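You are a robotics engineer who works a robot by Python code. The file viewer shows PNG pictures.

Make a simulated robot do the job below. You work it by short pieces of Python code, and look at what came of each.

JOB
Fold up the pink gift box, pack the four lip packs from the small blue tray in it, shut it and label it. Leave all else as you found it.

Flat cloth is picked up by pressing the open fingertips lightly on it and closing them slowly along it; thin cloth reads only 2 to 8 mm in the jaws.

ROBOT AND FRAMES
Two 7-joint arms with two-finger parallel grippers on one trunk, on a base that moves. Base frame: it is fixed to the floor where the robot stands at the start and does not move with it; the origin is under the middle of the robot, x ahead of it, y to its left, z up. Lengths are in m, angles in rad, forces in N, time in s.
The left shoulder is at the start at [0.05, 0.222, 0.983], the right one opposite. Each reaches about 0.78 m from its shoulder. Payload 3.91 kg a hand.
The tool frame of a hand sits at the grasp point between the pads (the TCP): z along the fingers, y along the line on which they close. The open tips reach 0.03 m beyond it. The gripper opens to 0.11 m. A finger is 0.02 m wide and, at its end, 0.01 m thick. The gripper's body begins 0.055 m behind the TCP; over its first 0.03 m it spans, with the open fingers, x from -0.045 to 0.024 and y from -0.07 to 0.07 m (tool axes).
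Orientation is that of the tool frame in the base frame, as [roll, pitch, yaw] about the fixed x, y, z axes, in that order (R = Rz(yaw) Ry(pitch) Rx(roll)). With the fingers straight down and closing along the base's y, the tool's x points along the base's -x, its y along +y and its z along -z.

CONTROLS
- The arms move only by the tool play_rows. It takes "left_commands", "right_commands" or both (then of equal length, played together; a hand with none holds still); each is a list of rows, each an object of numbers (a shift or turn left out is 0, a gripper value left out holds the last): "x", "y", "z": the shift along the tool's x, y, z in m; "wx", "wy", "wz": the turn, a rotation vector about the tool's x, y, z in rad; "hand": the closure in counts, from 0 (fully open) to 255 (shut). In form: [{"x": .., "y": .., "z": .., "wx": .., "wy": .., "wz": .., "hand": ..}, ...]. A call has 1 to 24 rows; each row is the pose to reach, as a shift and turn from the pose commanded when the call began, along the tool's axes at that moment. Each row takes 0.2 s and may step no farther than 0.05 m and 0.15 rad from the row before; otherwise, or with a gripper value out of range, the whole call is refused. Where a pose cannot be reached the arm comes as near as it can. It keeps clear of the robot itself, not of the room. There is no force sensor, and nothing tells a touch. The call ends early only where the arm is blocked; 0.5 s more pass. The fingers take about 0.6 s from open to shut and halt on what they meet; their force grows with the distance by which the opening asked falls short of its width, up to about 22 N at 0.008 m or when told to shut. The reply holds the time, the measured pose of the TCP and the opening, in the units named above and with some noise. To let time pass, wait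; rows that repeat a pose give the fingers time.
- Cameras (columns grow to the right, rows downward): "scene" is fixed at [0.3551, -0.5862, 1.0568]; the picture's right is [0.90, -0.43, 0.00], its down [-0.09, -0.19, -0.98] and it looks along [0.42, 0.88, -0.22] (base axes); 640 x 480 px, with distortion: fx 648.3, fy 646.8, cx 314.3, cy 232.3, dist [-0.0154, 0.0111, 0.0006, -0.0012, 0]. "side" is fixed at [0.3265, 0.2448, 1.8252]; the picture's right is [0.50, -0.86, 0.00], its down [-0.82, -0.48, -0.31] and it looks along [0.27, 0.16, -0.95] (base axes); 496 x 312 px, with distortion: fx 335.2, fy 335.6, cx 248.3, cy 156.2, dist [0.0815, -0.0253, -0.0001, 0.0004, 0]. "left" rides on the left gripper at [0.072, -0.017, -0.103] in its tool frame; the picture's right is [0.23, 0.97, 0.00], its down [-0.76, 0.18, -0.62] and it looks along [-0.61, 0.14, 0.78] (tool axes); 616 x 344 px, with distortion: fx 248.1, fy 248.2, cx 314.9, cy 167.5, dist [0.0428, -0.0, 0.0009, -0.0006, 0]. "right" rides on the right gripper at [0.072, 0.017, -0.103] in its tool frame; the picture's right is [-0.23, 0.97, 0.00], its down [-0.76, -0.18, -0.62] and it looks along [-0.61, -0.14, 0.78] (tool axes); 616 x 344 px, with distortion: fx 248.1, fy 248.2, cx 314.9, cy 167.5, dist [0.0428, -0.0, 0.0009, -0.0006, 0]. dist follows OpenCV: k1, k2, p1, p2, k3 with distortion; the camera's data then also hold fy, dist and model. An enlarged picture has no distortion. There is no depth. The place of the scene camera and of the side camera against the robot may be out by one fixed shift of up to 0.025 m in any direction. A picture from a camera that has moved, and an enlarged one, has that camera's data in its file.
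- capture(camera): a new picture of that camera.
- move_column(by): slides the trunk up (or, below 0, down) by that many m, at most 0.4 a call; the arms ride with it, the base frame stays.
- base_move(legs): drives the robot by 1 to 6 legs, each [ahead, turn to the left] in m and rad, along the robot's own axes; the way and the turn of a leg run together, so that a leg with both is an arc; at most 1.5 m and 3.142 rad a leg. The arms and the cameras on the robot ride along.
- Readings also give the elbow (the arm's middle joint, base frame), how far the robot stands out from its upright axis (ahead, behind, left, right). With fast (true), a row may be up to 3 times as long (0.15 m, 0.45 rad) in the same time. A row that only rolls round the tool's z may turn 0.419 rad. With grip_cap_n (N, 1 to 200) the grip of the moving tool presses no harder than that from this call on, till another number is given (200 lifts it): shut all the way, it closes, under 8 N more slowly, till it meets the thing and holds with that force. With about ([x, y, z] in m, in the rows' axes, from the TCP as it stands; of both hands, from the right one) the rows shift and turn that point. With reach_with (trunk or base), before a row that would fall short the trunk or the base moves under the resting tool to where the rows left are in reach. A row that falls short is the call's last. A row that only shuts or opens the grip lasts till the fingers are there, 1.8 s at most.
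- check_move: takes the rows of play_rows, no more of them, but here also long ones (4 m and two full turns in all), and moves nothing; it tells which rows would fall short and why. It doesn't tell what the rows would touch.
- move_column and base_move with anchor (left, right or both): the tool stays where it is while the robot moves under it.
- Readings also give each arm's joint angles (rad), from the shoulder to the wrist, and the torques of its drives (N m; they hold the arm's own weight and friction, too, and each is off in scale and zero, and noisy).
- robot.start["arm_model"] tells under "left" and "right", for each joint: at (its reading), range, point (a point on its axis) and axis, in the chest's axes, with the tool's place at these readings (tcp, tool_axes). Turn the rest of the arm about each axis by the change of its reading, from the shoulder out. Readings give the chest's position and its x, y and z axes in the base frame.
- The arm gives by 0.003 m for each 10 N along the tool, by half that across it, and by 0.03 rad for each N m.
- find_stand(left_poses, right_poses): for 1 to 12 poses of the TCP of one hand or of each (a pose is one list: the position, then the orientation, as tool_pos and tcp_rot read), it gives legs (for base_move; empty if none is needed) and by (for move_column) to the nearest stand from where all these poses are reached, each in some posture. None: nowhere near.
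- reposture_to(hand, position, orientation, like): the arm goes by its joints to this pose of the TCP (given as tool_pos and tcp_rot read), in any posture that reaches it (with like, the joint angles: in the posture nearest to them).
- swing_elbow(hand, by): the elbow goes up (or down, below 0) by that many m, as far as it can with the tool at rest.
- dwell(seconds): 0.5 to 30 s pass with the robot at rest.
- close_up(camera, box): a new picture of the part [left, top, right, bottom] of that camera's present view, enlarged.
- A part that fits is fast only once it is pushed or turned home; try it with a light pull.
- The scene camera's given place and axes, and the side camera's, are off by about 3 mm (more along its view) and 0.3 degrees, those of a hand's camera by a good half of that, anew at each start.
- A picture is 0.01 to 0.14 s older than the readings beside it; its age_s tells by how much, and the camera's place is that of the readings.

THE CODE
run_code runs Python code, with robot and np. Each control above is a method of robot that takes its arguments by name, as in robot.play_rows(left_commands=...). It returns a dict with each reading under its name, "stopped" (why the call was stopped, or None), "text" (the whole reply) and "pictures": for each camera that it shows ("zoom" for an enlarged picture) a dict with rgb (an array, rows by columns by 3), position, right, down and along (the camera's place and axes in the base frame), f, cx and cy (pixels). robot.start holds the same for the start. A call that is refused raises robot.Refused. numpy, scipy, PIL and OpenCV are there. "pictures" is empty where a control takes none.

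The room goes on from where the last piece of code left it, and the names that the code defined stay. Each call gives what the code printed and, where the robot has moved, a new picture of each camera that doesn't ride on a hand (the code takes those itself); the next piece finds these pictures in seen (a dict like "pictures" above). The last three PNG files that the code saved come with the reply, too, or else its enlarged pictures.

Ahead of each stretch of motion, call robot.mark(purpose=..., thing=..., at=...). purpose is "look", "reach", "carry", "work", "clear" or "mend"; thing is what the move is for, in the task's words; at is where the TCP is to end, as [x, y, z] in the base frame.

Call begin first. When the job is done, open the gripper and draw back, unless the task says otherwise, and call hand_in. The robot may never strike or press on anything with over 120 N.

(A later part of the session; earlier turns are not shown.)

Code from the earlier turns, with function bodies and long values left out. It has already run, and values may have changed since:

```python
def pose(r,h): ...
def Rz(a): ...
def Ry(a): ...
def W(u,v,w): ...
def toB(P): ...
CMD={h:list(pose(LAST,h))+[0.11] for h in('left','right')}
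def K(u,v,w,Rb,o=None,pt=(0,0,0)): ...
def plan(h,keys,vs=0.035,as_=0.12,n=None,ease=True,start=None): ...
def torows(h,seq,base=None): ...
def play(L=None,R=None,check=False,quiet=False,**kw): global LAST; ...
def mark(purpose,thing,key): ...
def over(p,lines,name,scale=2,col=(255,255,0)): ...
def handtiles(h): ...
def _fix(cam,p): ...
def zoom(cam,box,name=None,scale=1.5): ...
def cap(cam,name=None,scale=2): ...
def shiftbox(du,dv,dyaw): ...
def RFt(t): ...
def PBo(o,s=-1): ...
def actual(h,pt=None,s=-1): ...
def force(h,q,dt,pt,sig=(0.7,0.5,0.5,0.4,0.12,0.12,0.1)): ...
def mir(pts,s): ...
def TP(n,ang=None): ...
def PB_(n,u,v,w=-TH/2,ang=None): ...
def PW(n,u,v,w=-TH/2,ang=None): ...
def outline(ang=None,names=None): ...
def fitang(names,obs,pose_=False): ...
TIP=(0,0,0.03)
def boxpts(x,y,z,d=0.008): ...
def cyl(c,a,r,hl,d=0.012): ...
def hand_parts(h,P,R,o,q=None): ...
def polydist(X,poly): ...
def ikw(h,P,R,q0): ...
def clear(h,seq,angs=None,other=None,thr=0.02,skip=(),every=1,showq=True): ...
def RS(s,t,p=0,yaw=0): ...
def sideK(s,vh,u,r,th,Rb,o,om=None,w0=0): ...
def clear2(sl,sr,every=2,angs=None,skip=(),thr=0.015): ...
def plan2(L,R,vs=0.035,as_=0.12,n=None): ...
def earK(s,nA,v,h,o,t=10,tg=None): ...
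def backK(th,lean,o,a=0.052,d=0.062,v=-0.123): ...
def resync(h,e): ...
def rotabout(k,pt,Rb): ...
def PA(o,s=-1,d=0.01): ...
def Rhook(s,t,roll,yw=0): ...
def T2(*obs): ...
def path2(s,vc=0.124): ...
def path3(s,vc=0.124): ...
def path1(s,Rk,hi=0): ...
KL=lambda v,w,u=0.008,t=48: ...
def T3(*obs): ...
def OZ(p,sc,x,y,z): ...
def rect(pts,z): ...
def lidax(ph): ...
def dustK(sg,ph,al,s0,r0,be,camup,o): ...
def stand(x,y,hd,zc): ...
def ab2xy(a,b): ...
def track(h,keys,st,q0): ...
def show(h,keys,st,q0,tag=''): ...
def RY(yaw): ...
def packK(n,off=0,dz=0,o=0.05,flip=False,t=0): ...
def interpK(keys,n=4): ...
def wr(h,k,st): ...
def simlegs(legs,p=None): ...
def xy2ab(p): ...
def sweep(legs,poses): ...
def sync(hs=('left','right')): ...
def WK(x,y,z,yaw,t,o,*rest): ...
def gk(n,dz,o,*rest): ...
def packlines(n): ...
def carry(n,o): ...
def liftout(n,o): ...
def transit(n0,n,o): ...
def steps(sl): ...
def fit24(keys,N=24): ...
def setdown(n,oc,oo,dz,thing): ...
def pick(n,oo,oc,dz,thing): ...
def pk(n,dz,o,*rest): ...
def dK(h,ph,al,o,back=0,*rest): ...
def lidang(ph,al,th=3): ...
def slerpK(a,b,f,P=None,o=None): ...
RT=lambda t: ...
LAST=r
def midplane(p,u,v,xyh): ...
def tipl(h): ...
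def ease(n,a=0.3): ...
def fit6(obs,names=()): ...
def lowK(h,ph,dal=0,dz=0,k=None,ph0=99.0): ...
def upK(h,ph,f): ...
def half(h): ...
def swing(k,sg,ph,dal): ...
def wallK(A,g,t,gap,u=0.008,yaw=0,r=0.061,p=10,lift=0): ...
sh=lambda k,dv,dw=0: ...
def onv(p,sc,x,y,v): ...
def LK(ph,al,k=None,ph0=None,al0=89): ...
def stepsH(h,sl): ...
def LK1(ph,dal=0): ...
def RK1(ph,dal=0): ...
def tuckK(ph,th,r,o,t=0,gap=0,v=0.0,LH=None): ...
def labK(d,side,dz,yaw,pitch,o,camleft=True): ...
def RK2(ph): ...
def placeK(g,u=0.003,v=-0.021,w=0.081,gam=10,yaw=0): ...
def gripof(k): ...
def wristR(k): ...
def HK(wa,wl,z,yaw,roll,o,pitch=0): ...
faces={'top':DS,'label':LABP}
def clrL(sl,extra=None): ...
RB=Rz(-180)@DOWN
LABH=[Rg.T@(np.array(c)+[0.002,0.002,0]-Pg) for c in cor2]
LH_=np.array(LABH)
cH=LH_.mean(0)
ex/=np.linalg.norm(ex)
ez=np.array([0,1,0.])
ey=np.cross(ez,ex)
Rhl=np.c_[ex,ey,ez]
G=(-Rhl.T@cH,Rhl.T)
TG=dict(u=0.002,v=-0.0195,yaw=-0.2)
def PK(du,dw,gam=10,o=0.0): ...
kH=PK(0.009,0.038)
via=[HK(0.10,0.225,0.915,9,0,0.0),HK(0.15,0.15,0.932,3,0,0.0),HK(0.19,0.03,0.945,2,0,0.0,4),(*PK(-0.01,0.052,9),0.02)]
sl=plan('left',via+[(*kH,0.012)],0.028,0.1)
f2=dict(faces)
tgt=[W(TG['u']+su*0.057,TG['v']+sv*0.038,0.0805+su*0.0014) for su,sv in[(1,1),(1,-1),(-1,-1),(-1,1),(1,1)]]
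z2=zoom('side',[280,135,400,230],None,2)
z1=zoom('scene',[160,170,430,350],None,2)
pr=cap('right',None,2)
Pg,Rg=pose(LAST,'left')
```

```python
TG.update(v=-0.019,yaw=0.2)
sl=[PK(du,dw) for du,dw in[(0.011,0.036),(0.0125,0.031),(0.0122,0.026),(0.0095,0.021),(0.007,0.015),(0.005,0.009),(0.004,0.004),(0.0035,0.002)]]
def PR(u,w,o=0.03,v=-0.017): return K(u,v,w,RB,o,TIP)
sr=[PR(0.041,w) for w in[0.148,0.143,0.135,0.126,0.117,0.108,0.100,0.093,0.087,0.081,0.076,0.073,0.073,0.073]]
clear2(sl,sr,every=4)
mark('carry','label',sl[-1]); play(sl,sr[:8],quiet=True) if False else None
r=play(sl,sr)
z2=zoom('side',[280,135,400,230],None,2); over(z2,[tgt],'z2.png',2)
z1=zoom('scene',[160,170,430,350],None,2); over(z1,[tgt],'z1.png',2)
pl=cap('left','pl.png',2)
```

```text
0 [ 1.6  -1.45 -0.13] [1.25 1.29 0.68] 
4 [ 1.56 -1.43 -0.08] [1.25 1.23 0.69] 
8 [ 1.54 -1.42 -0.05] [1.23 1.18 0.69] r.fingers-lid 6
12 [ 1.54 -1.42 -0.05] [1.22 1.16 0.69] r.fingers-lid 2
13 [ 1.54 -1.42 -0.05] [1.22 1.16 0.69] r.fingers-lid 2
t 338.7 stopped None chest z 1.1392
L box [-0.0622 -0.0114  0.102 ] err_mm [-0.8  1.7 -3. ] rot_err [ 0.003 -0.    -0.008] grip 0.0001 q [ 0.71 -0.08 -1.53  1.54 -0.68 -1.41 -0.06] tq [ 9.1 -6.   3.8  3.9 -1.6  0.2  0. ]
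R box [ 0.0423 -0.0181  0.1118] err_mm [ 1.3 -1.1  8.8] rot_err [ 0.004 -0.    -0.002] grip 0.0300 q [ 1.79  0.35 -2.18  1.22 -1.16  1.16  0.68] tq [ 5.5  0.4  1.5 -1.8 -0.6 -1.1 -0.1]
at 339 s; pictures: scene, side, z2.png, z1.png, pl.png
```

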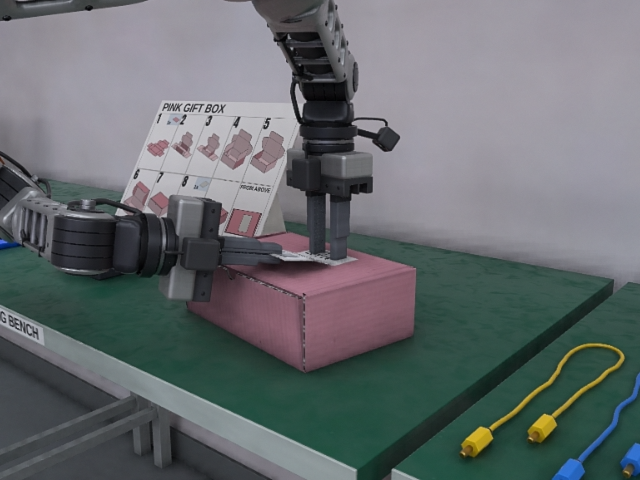

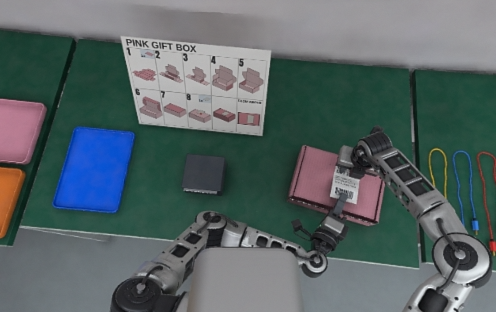

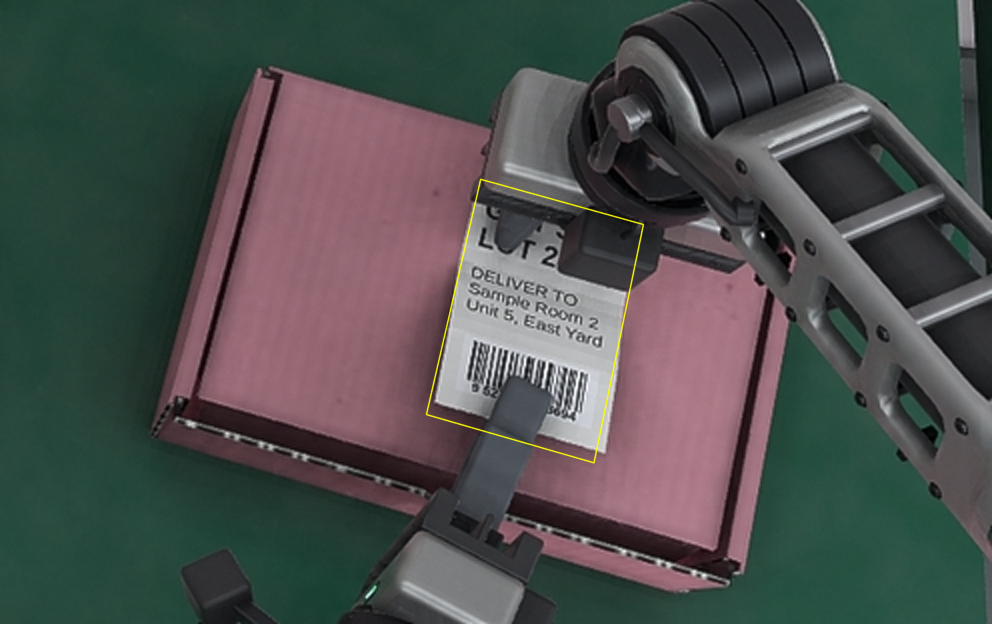

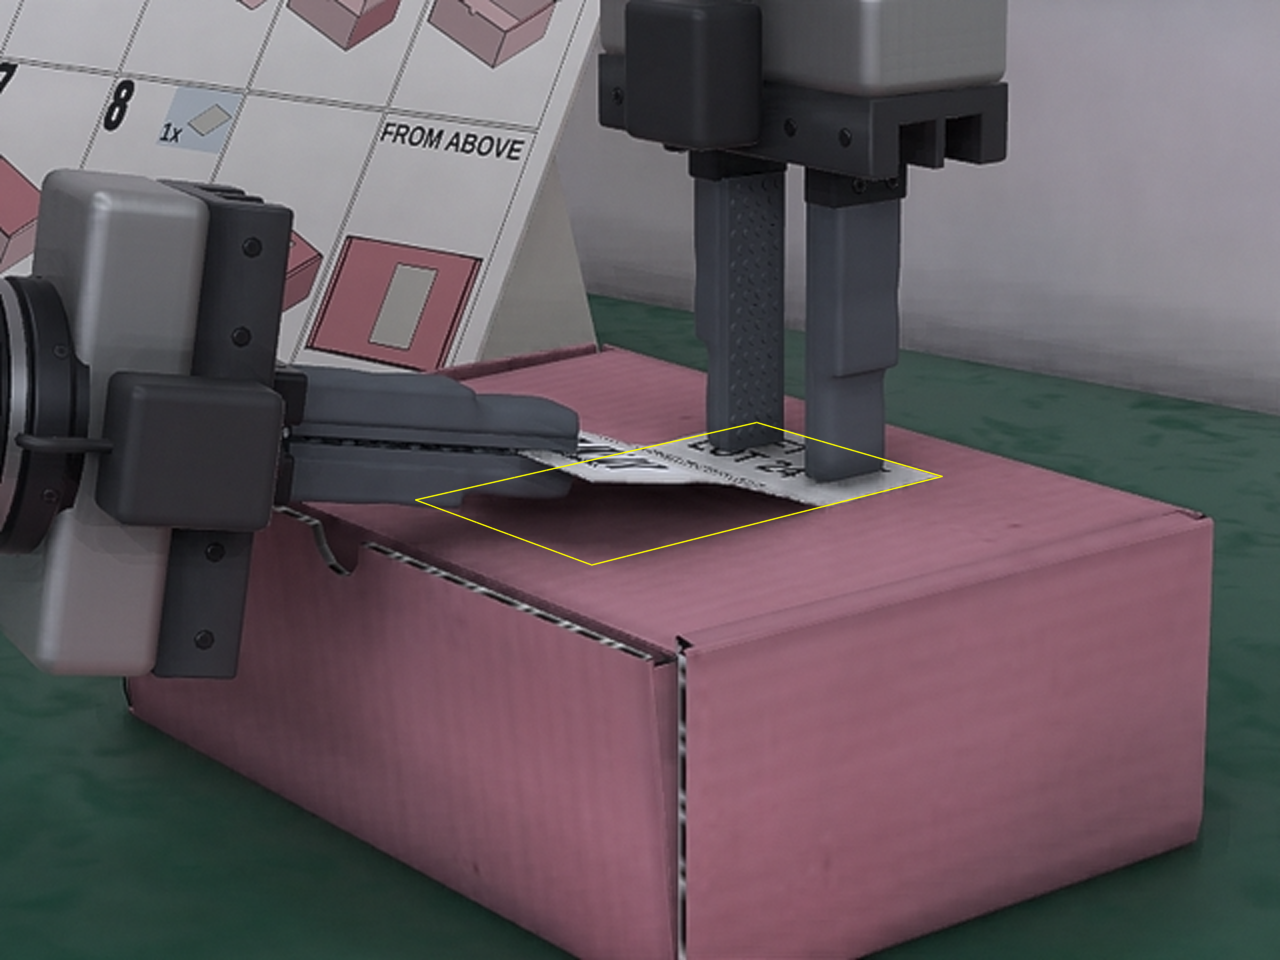

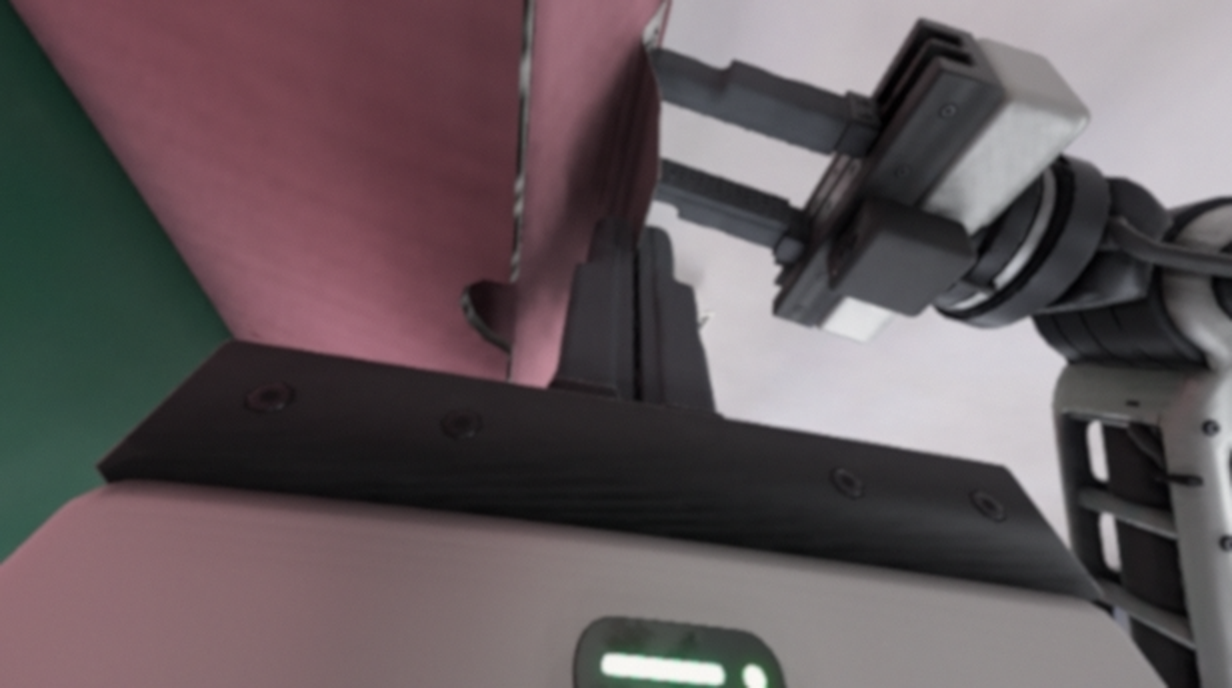

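```python
kc=tuple(CMD['left']); zl_=kc[1][:,2]
k0=(kc[0]+[0,0,0.003],kc[1],0.010)
rest=HK(0.15,0.13,0.99,4,0,0.07,6)
ex_=plan('left',[(k0[0]-zl_*0.035,kc[1],0.010,0.01),(k0[0]-zl_*0.07+[0,0.015,0.015],kc[1],0.02,0.02),rest],0.03,0.1,start=k0)
sl=[k0,k0]+ex_; print(len(sl),stepsH('left',sl),toB(rest[0]+rest[1]@np.array(TIP)))
clrL(sl[::2],f2)
c=robot.check_move(left_commands=torows('left',sl[:24])[0]); print(c['text'])
```

```text
18 (np.float64(0.03), 0.013) [-0.1218  0.2368  0.1845]
0 [ 0.71 -0.09 -1.52  1.54 -0.68 -1.42 -0.06] 0.000 fingers-boxtop 1 fingers-boxfront 10 low forearm 50
1 [ 0.71 -0.09 -1.53  1.55 -0.68 -1.43 -0.07] 0.000 fingers-boxtop 1 fingers-boxfront 10 low forearm 48
2 [ 0.69 -0.08 -1.54  1.6  -0.7  -1.47 -0.08] 0.000 fingers-boxtop 3 fingers-boxfront 9 low forearm 45
3 [ 0.67 -0.07 -1.57  1.67 -0.72 -1.53 -0.11] 0.000 fingers-boxtop 9 fingers-boxfront 13 low forearm 41
4 [ 0.65 -0.02 -1.58  1.84 -0.73 -1.63 -0.17] 0.000 fingers-boxtop 26 fingers-boxfront 30 low forearm 37
5 [ 0.65  0.07 -1.6   2.01 -0.76 -1.7  -0.23] 0.000 fingers-boxtop 43 fingers-boxfront 46 low forearm 35
6 [ 0.65  0.21 -1.62  2.2  -0.79 -1.76 -0.26] 0.000 forearm-s1 47 forearm-top 47 low forearm 37
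7 [ 0.66  0.39 -1.63  2.38 -0.82 -1.76 -0.26] 0.000 forearm-s1 54 forearm-s2 54 low forearm 49
8 [ 0.67  0.62 -1.65  2.51 -0.84 -1.71 -0.2 ] 0.001 fingers-boxtop 95 forearm-s1 97 low forearm 74
left hand would fall short: row 17, 18 (row 17: joint 4 at its end (1 is at the shoulder); short by 0.006 m and 0.0 rad; the last pose is in reach with the trunk moved by 0.05 m; with reach_with the robot looks for a place from which the rows are in reach)
at 339 s; pictures: scene, side
```

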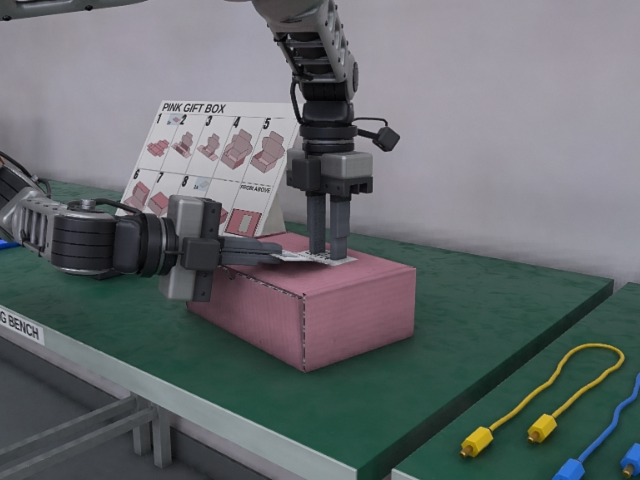

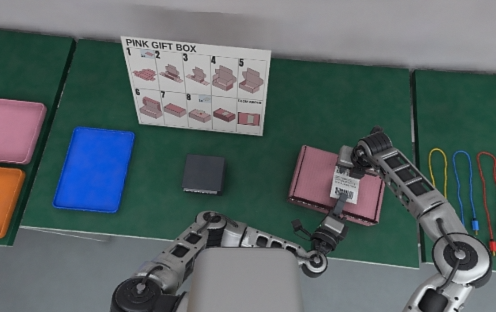

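```python
rest=HK(0.175,0.085,0.985,4,0,0.07,4)
ex_=plan('left',[(k0[0]-zl_*0.035,kc[1],0.010,0.01),(k0[0]-zl_*0.07+[0,0.015,0.015],kc[1],0.02,0.02),rest],0.03,0.1,start=k0)
sl=[k0,k0]+ex_; print(len(sl),toB(rest[0]+rest[1]@np.array(TIP)))
c=robot.check_move(left_commands=torows('left',sl[:24])[0]); print(c['text'])
if c['text'].startswith('every'):
    mark('clear','label',sl[-1])
    r=play(sl)
    z2=zoom('side',[280,135,400,230],None,2); over(z2,[tgt],'z2.png',2)
    z1=zoom('scene',[160,170,430,350],'z1.png',2)
```

```text
17 [-0.0984  0.1906  0.1872]
every row is in reach
t 343.2 stopped None chest z 1.1403
L box [-0.1297  0.1951  0.1896] err_mm [-1.8 -0.4  0.4] rot_err [ 0.003 -0.002 -0.004] grip 0.0700 q [ 0.72  0.58 -1.61  2.43 -0.81 -1.66 -0.19] tq [ 8.3 -0.2  4.   3.  -1.2  0.2  0.1]
R box [ 0.0448 -0.0177  0.1127] err_mm [ 3.8 -0.7  9.7] rot_err [ 0.001 -0.009 -0.001] grip 0.0300 q [ 1.79  0.35 -2.18  1.22 -1.17  1.15  0.68] tq [ 4.6  0.7  1.8 -1.1 -0.1 -0.3 -0.2]
at 343 s; pictures: scene, side, z2.png, z1.png
```

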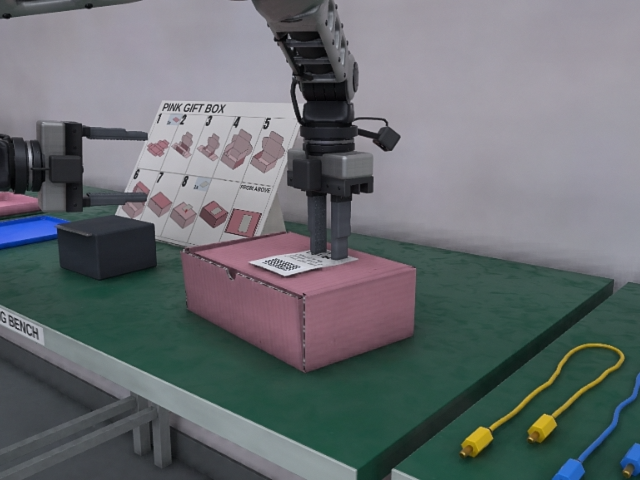

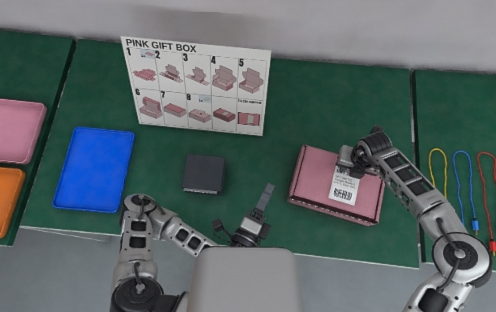

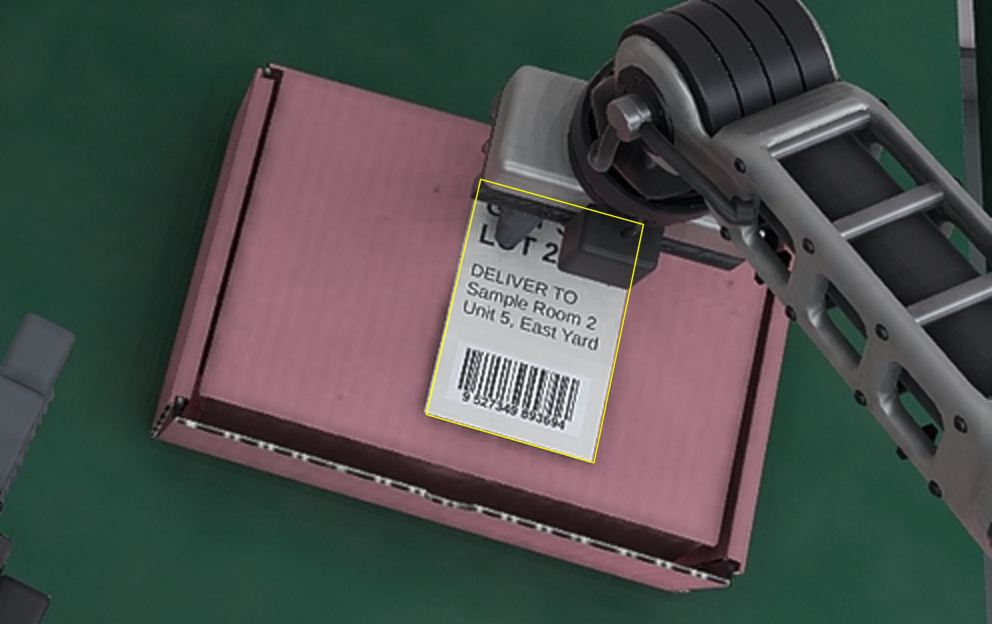

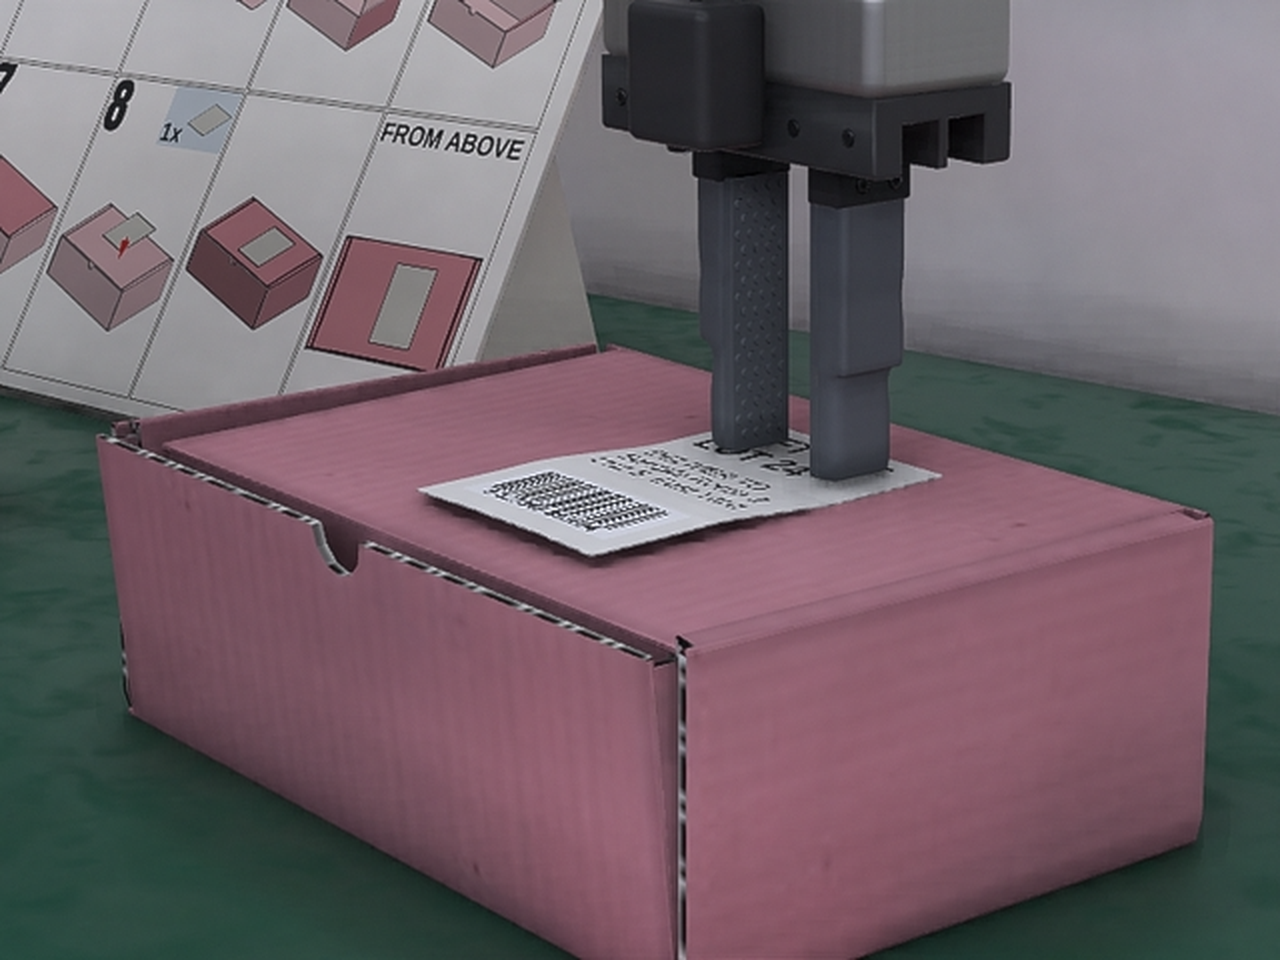

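```python
seq=[(0.041,0.082),(0.039,0.092),(0.024,0.097),(0.007,0.095),(0.002,0.087),(0.002,0.079),(0.002,0.073),(0.001,0.071),(0.001,0.071),(0.001,0.071),
     (0.001,0.080),(0.000,0.090),(-0.015,0.095),(-0.032,0.093),(-0.037,0.086),(-0.037,0.078),(-0.037,0.072),(-0.038,0.070),(-0.039,0.070),(-0.039,0.070)]
sr=[PR(u,w) for u,w in seq]
mark('work','label',sr[-1])
r=play(None,sr)
z2=zoom('side',[280,135,400,230],None,2); over(z2,[tgt],'z2.png',2)
z1=zoom('scene',[160,210,430,390],'z1.png',2)
pl=cap('left','pl.png',2)
```

```text
t 347.3 stopped None chest z 1.1404
L box [-0.1292  0.1954  0.1891] err_mm [-1.3 -0.1 -0.1] rot_err [ 0.003 -0.002 -0.004] grip 0.0700 q [ 0.72  0.58 -1.61  2.42 -0.81 -1.66 -0.19] tq [ 7.8  0.5  4.1  3.2 -1.3  0.2  0.1]
R box [-0.0369 -0.0185  0.1096] err_mm [ 2.1 -1.5  9.6] rot_err [ 0.001 -0.01   0.001] grip 0.0300 q [ 1.88  0.52 -2.2   1.67 -1.33  1.08  0.96] tq [ 3.2  0.5  0.8  0.6 -0.1 -0.3 -0.1]
at 347 s; pictures: scene, side, z2.png, z1.png, pl.png
```

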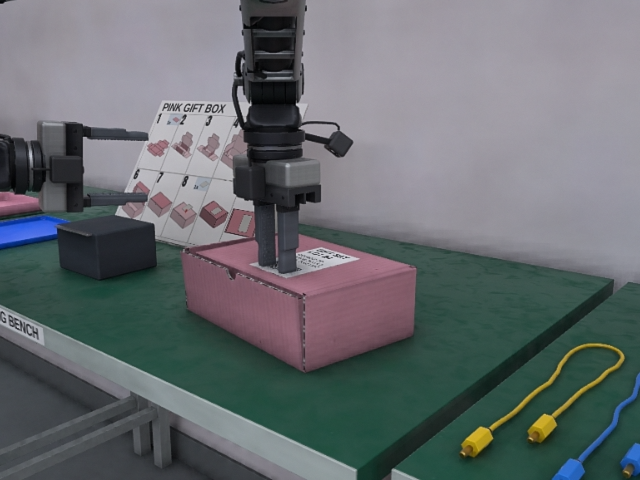

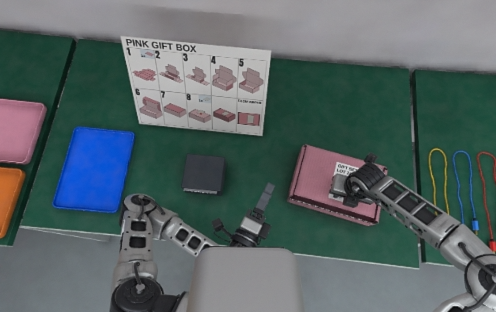

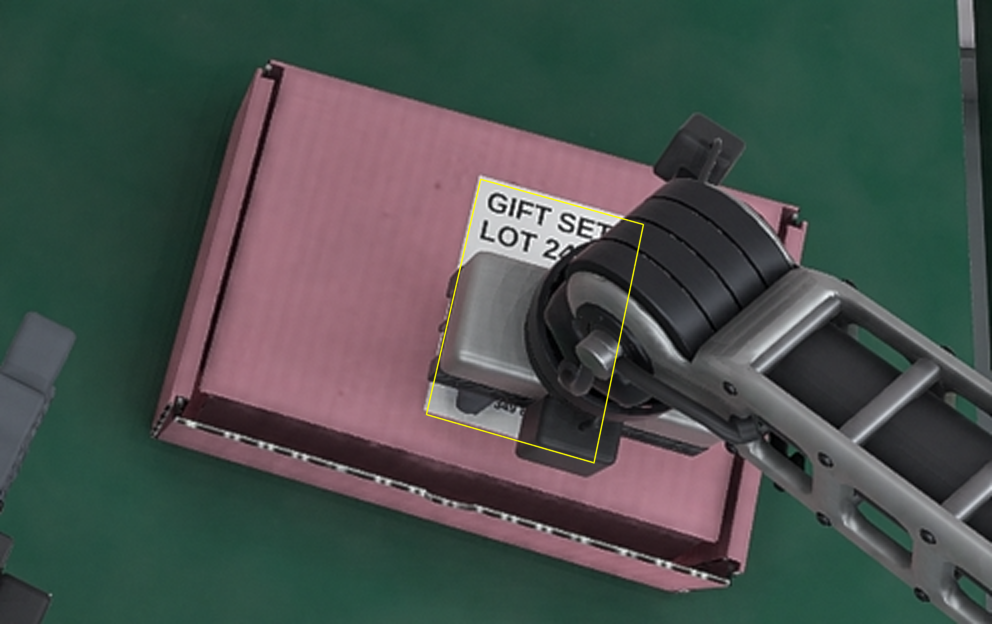

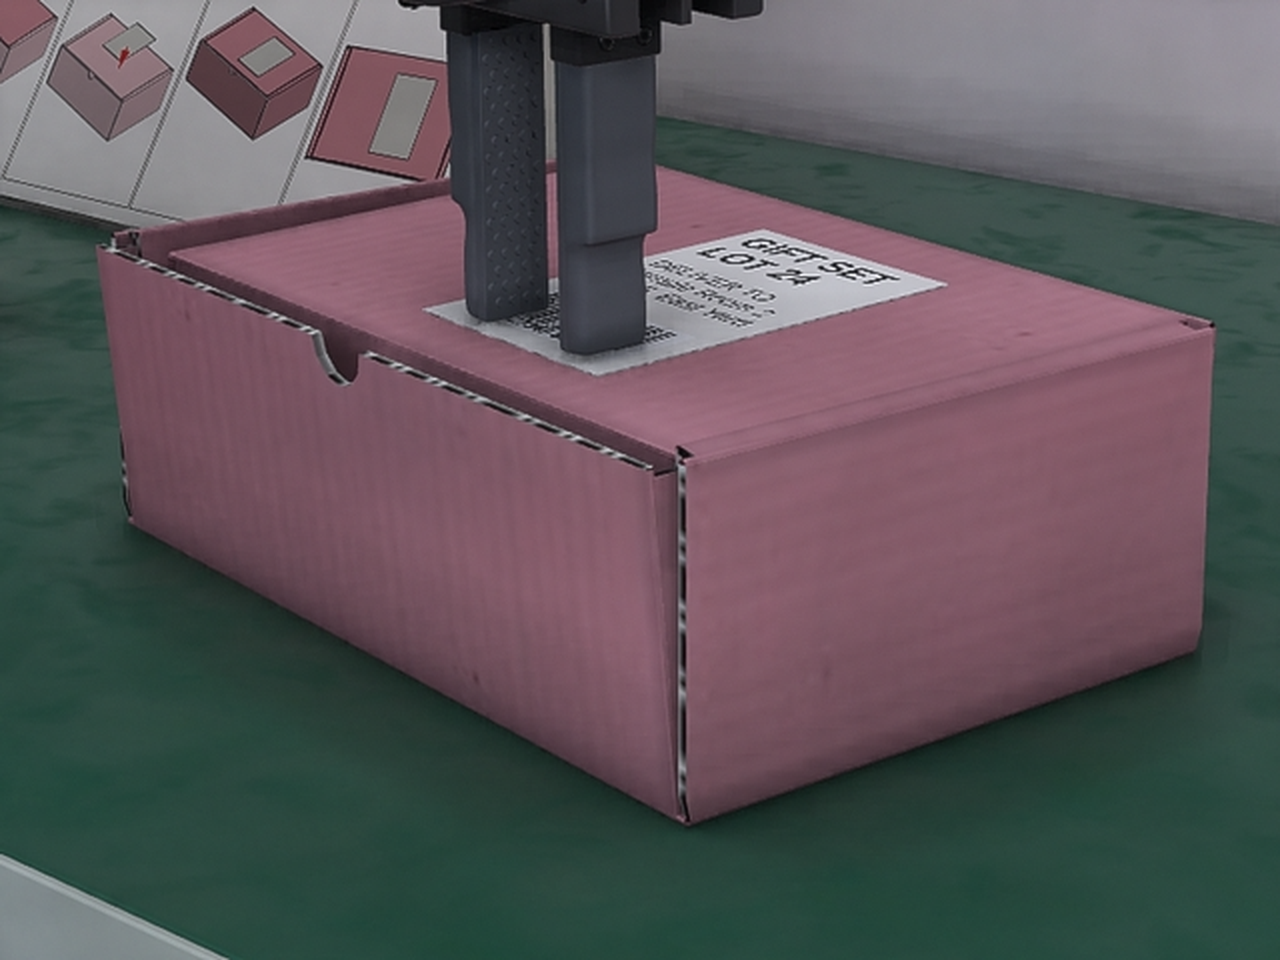

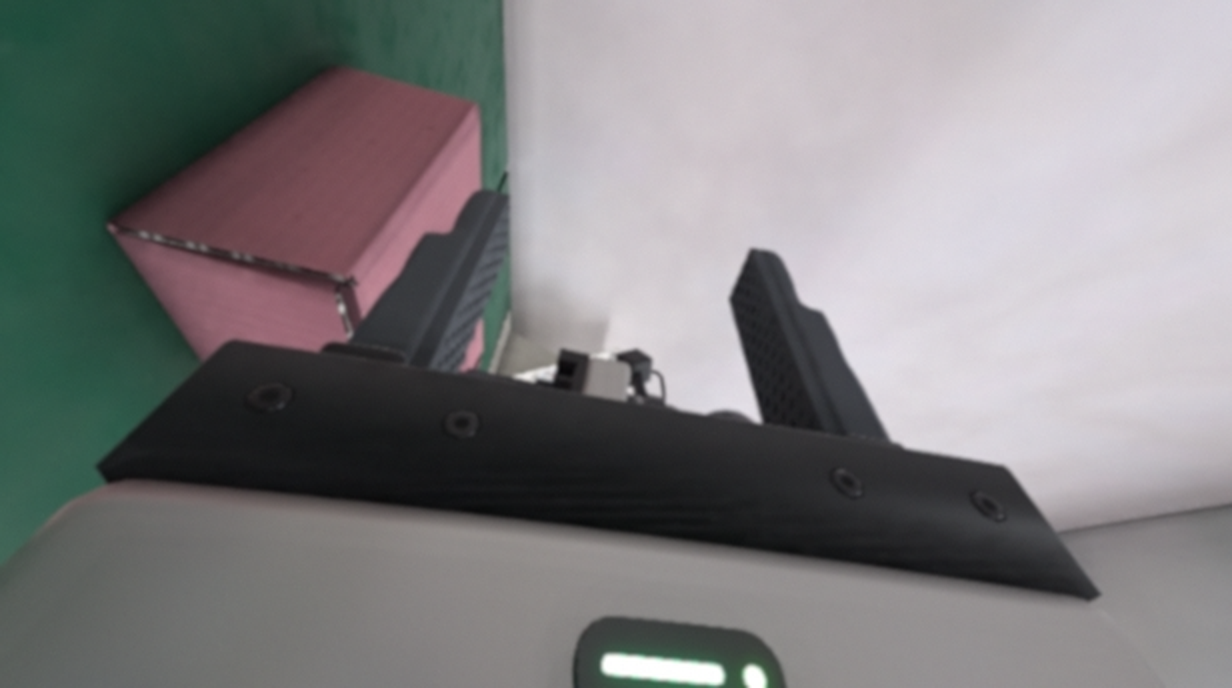

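```python
za=zoom('scene',[285,280,325,380],'za.png',2)
zb=zoom('scene',[385,255,425,345],'zb.png',2)
for nm,(x,y,w) in dict(lidFL=(201,391,0.078),lidBL=(285,67,0.082),lidBR=(783,206,0.082),lidFR=(718,543,0.078),FtopL=(177,419,0.081),FtopR=(729,583,0.081),oLfront=(175,398,0.085),oLback=(258,68,0.085),oRfront=(744,573,0.085),oRback=(807,223,0.085)).items():
    print(nm,toB(OZ(z2,2,x,y,0.7825+w)).round(4))
zh=zoom('left',[40,20,260,190],'zh.png',2)
```

```text
lidFL [-0.0733  0.1174  0.078 ]
lidBL [0.0867 0.1177 0.082 ]
lidBR [ 0.0858 -0.1176  0.082 ]
lidFR [-0.0742 -0.1171  0.078 ]
FtopL [-0.0893  0.1248  0.081 ]
FtopR [-0.0907 -0.1237  0.081 ]
oLfront [-0.0813  0.1283  0.085 ]
oLback [0.0814 0.1299 0.085 ]
oRfront [-0.0855 -0.128   0.085 ]
oRback [ 0.0797 -0.1285  0.085 ]
at 347 s; pictures: za.png, zb.png, zh.png
```

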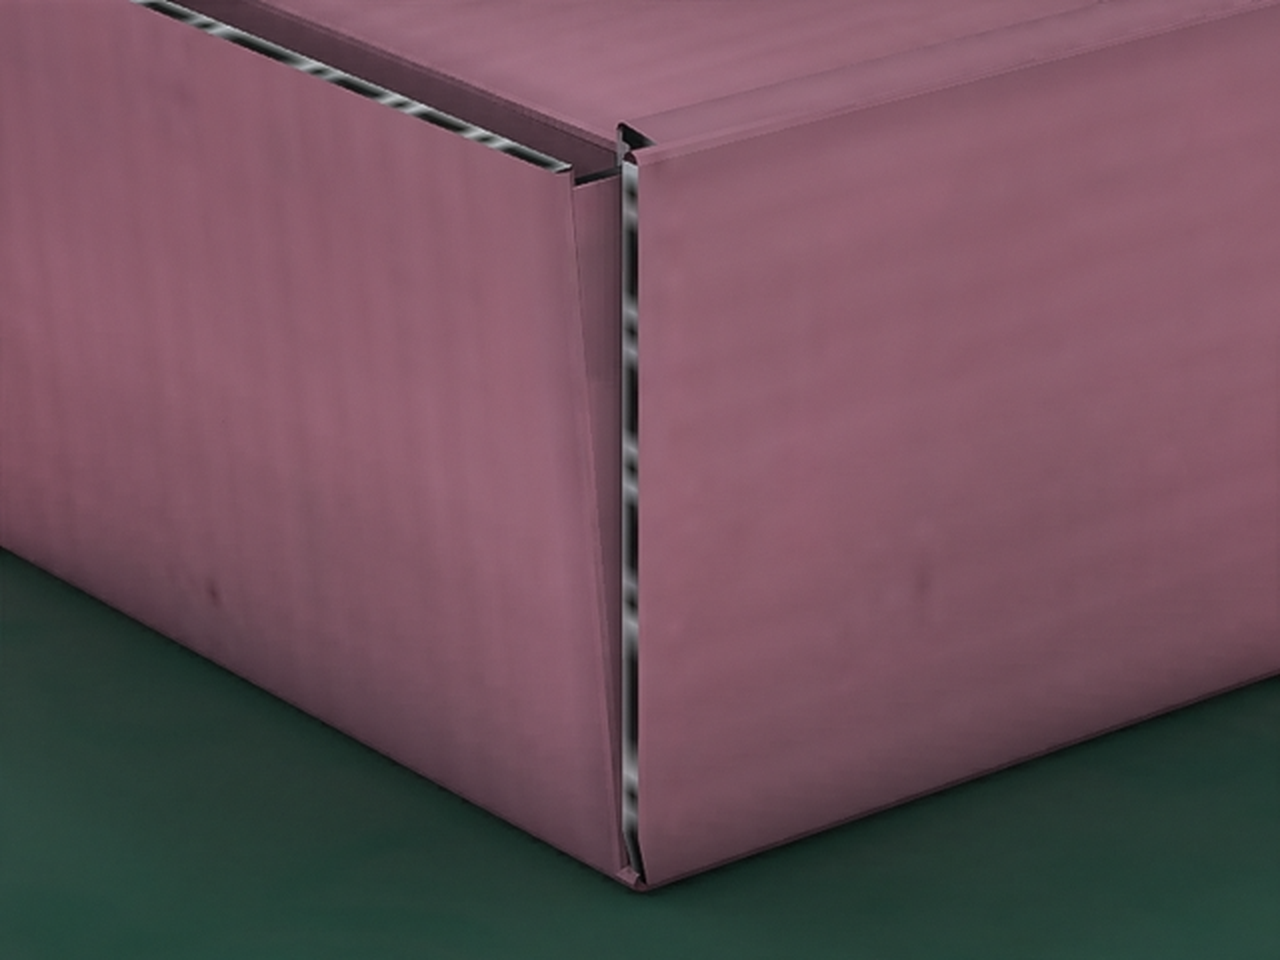

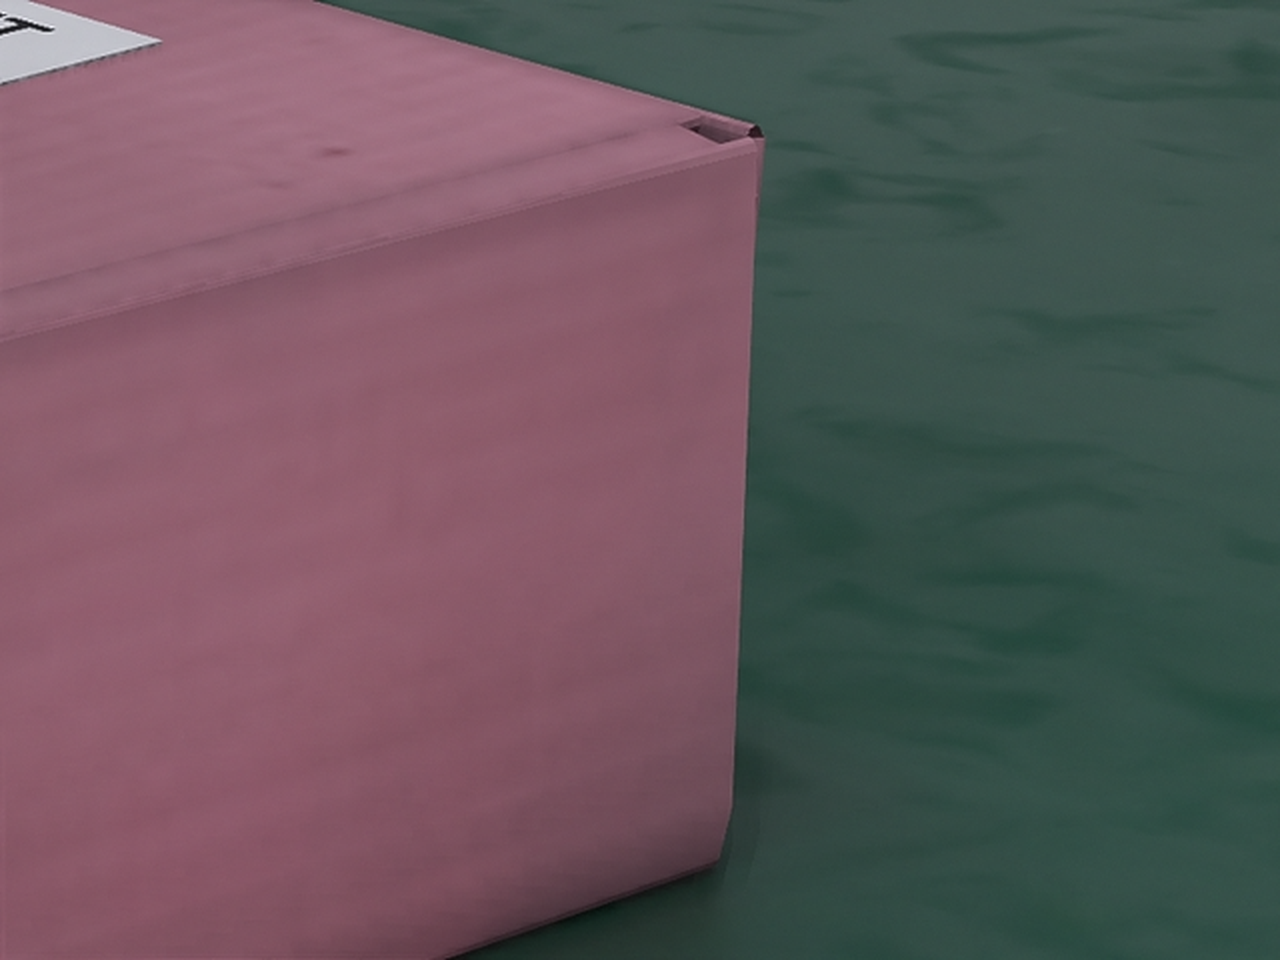

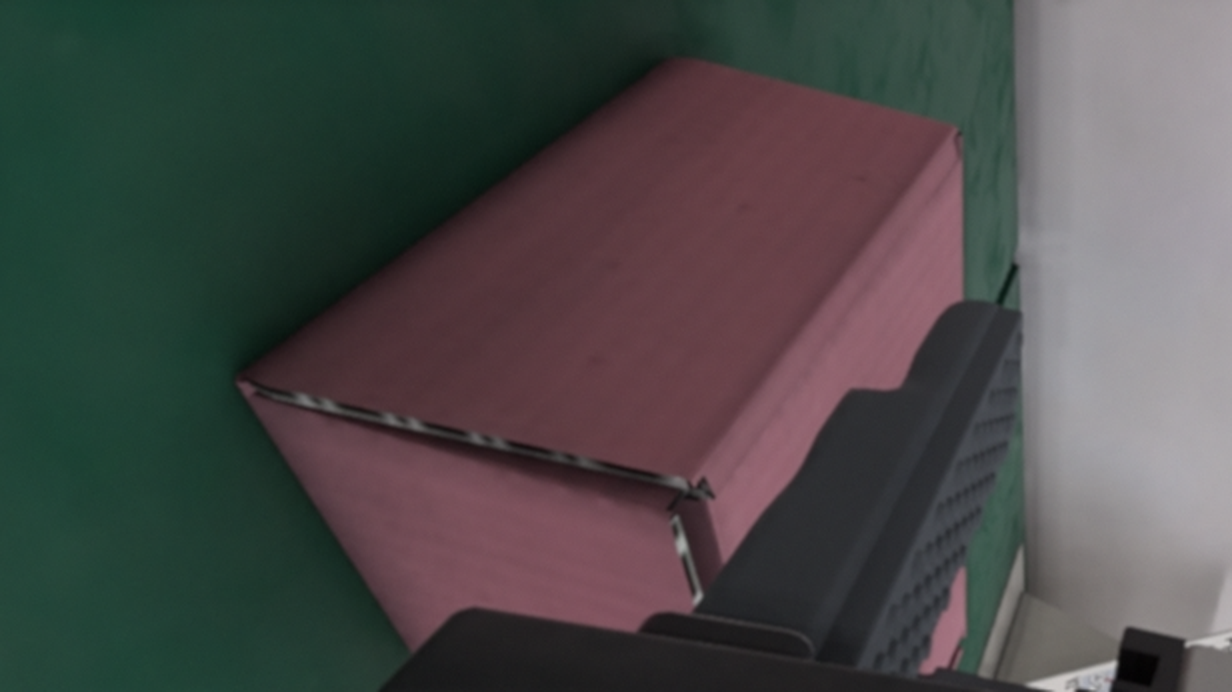

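```python
Rp=Rz(-12)@Ry(22)@np.c_[[0,1,0],[0,0,1],[1,0,0]]
def LP(u,v=0.015,w=0.063): return K(u,v,w,Rp,0.0,TIP)
kc=tuple(CMD['left'])
app=plan('left',[slerpK(kc,LP(-0.12),0.6,(-0.122,0.09,0.115),0.01),(*LP(-0.113,0.022,0.068),0.025),(*LP(-0.099),0.008)],0.03,0.1)
push=[LP(u) for u in(-0.095,-0.091,-0.087,-0.084,-0.083,-0.083,-0.083,-0.083)]
sl=app+push; kr=tuple(CMD['right'])
sr=[kr]*len(app)+[PR(u,0.070) for u in(-0.040,-0.042,-0.045,-0.047,-0.048,-0.048,-0.048,-0.048)]
print(len(sl),stepsH('left',sl))
clrL(sl[::2],f2)
clear2(sl,sr,every=3)
c=robot.check_move(left_commands=torows('left',sl[:24])[0]); print(c['text'])
```

```text
20 (np.float64(0.028), 0.047)
0 [ 0.7   0.49 -1.61  2.38 -0.79 -1.7  -0.21] 0.000 fingers-boxtop 62 fingers-boxfront 65 low forearm 65
1 [ 0.66  0.36 -1.62  2.27 -0.77 -1.72 -0.22] 0.000 fingers-boxtop 43 fingers-boxfront 46 low forearm 48
2 [ 0.62  0.23 -1.63  2.14 -0.72 -1.73 -0.22] 0.000 fingers-boxtop 37 fingers-boxfront 39 low forearm 35
3 [ 0.59  0.09 -1.61  1.97 -0.65 -1.69 -0.21] 0.000 fingers-boxtop 30 fingers-boxfront 31 low forearm 27
4 [ 0.58  0.01 -1.58  1.83 -0.59 -1.63 -0.19] 0.000 fingers-boxfront 17 fingers-boxtop 19 low forearm 26
5 [ 0.59 -0.   -1.57  1.78 -0.58 -1.6  -0.18] 0.000 fingers-boxfront 8 fingers-boxtop 15 low forearm 28
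6 [ 0.6  -0.   -1.55  1.76 -0.57 -1.57 -0.18] 0.000 fingers-boxfront 0 fingers-boxtop 12 low forearm 30
7 [ 0.61 -0.   -1.54  1.75 -0.55 -1.56 -0.18] 0.000 fingers-boxfront 0 fingers-boxtop 9 low forearm 32
8 [ 0.62  0.   -1.54  1.74 -0.55 -1.55 -0.18] 0.000 fingers-boxfront 0 fingers-boxtop 8 low forearm 33
9 [ 0.62  0.   -1.54  1.74 -0.55 -1.55 -0.18] 0.000 fingers-boxfront 0 fingers-boxtop 8 low forearm 33
0 [ 2.38 -1.7  -0.21] [1.66 1.07 0.96] r.fingers-lid 1
3 [ 2.21 -1.73 -0.22] [1.66 1.07 0.96] r.fingers-lid 1
6 [ 1.97 -1.69 -0.21] [1.66 1.07 0.96] r.fingers-lid 1
9 [ 1.8  -1.61 -0.18] [1.66 1.07 0.96] r.fingers-lid 1
12 [ 1.76 -1.58 -0.18] [1.67 1.07 0.97] l.fingers-F 2, r.fingers-lid 1
15 [ 1.74 -1.55 -0.18] [1.7  1.07 0.99] l.fingers-F 0, l.fingers-tuck 0, r.fingers-lid 1, L.fingers-R.fingers 24
18 [ 1.74 -1.55 -0.18] [1.71 1.07 0.99] l.fingers-F 0, l.fingers-tuck 0, r.fingers-lid 1, L.fingers-R.fingers 22
19 [ 1.74 -1.55 -0.18] [1.71 1.07 0.99] l.fingers-F 0, l.fingers-tuck 0, r.fingers-lid 1, L.fingers-R.fingers 22
every row is in reach
at 347 s; pictures: scene, side
```

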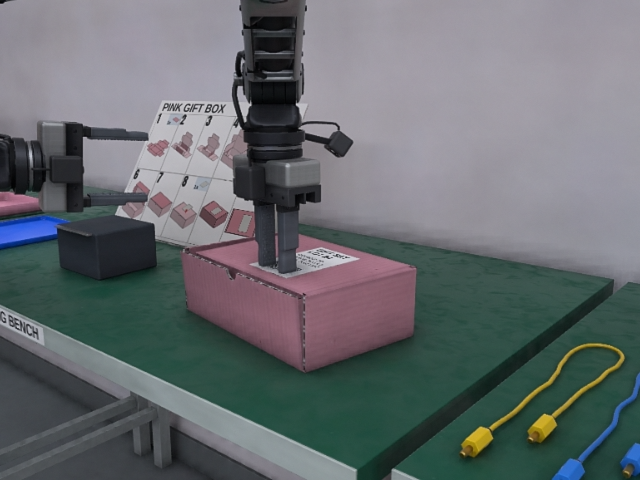

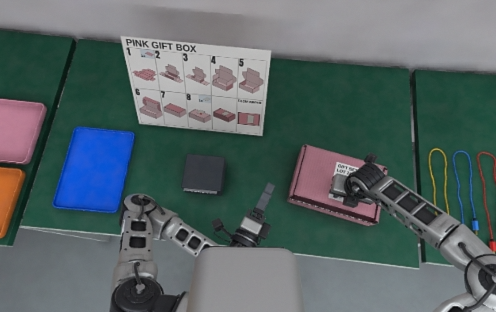

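```python
mark('work','front wall and lid of the pink gift box',sl[-1])
r=play(sl,sr)
print(r['left_elbow'])
z2=zoom('side',[280,135,400,230],None,2); over(z2,[tgt],'z2.png',2)
z1=zoom('scene',[160,210,430,390],'z1.png',2)
```

```text
t 351.4 stopped None chest z 1.1408
L box [-0.1142  0.0214  0.0714] err_mm [-4.   0.6 -2.8] rot_err [ 0.003  0.001 -0.01 ] grip 0.0000 q [ 0.62  0.01 -1.55  1.75 -0.55 -1.55 -0.18] tq [ 9.5 -3.8  4.6  2.5 -1.3  0.1  0.1]
R box [-0.0425 -0.0197  0.1106] err_mm [ 5.5 -2.7 10.6] rot_err [ 0.002 -0.022 -0.001] grip 0.0300 q [ 1.89  0.53 -2.2   1.71 -1.35  1.07  0.99] tq [ 2.6  0.1  0.8  1.2  0.6  0.5 -0.2]
[0.3282, 0.4039, 0.8988]
at 351 s; pictures: scene, side, z2.png, z1.png
```

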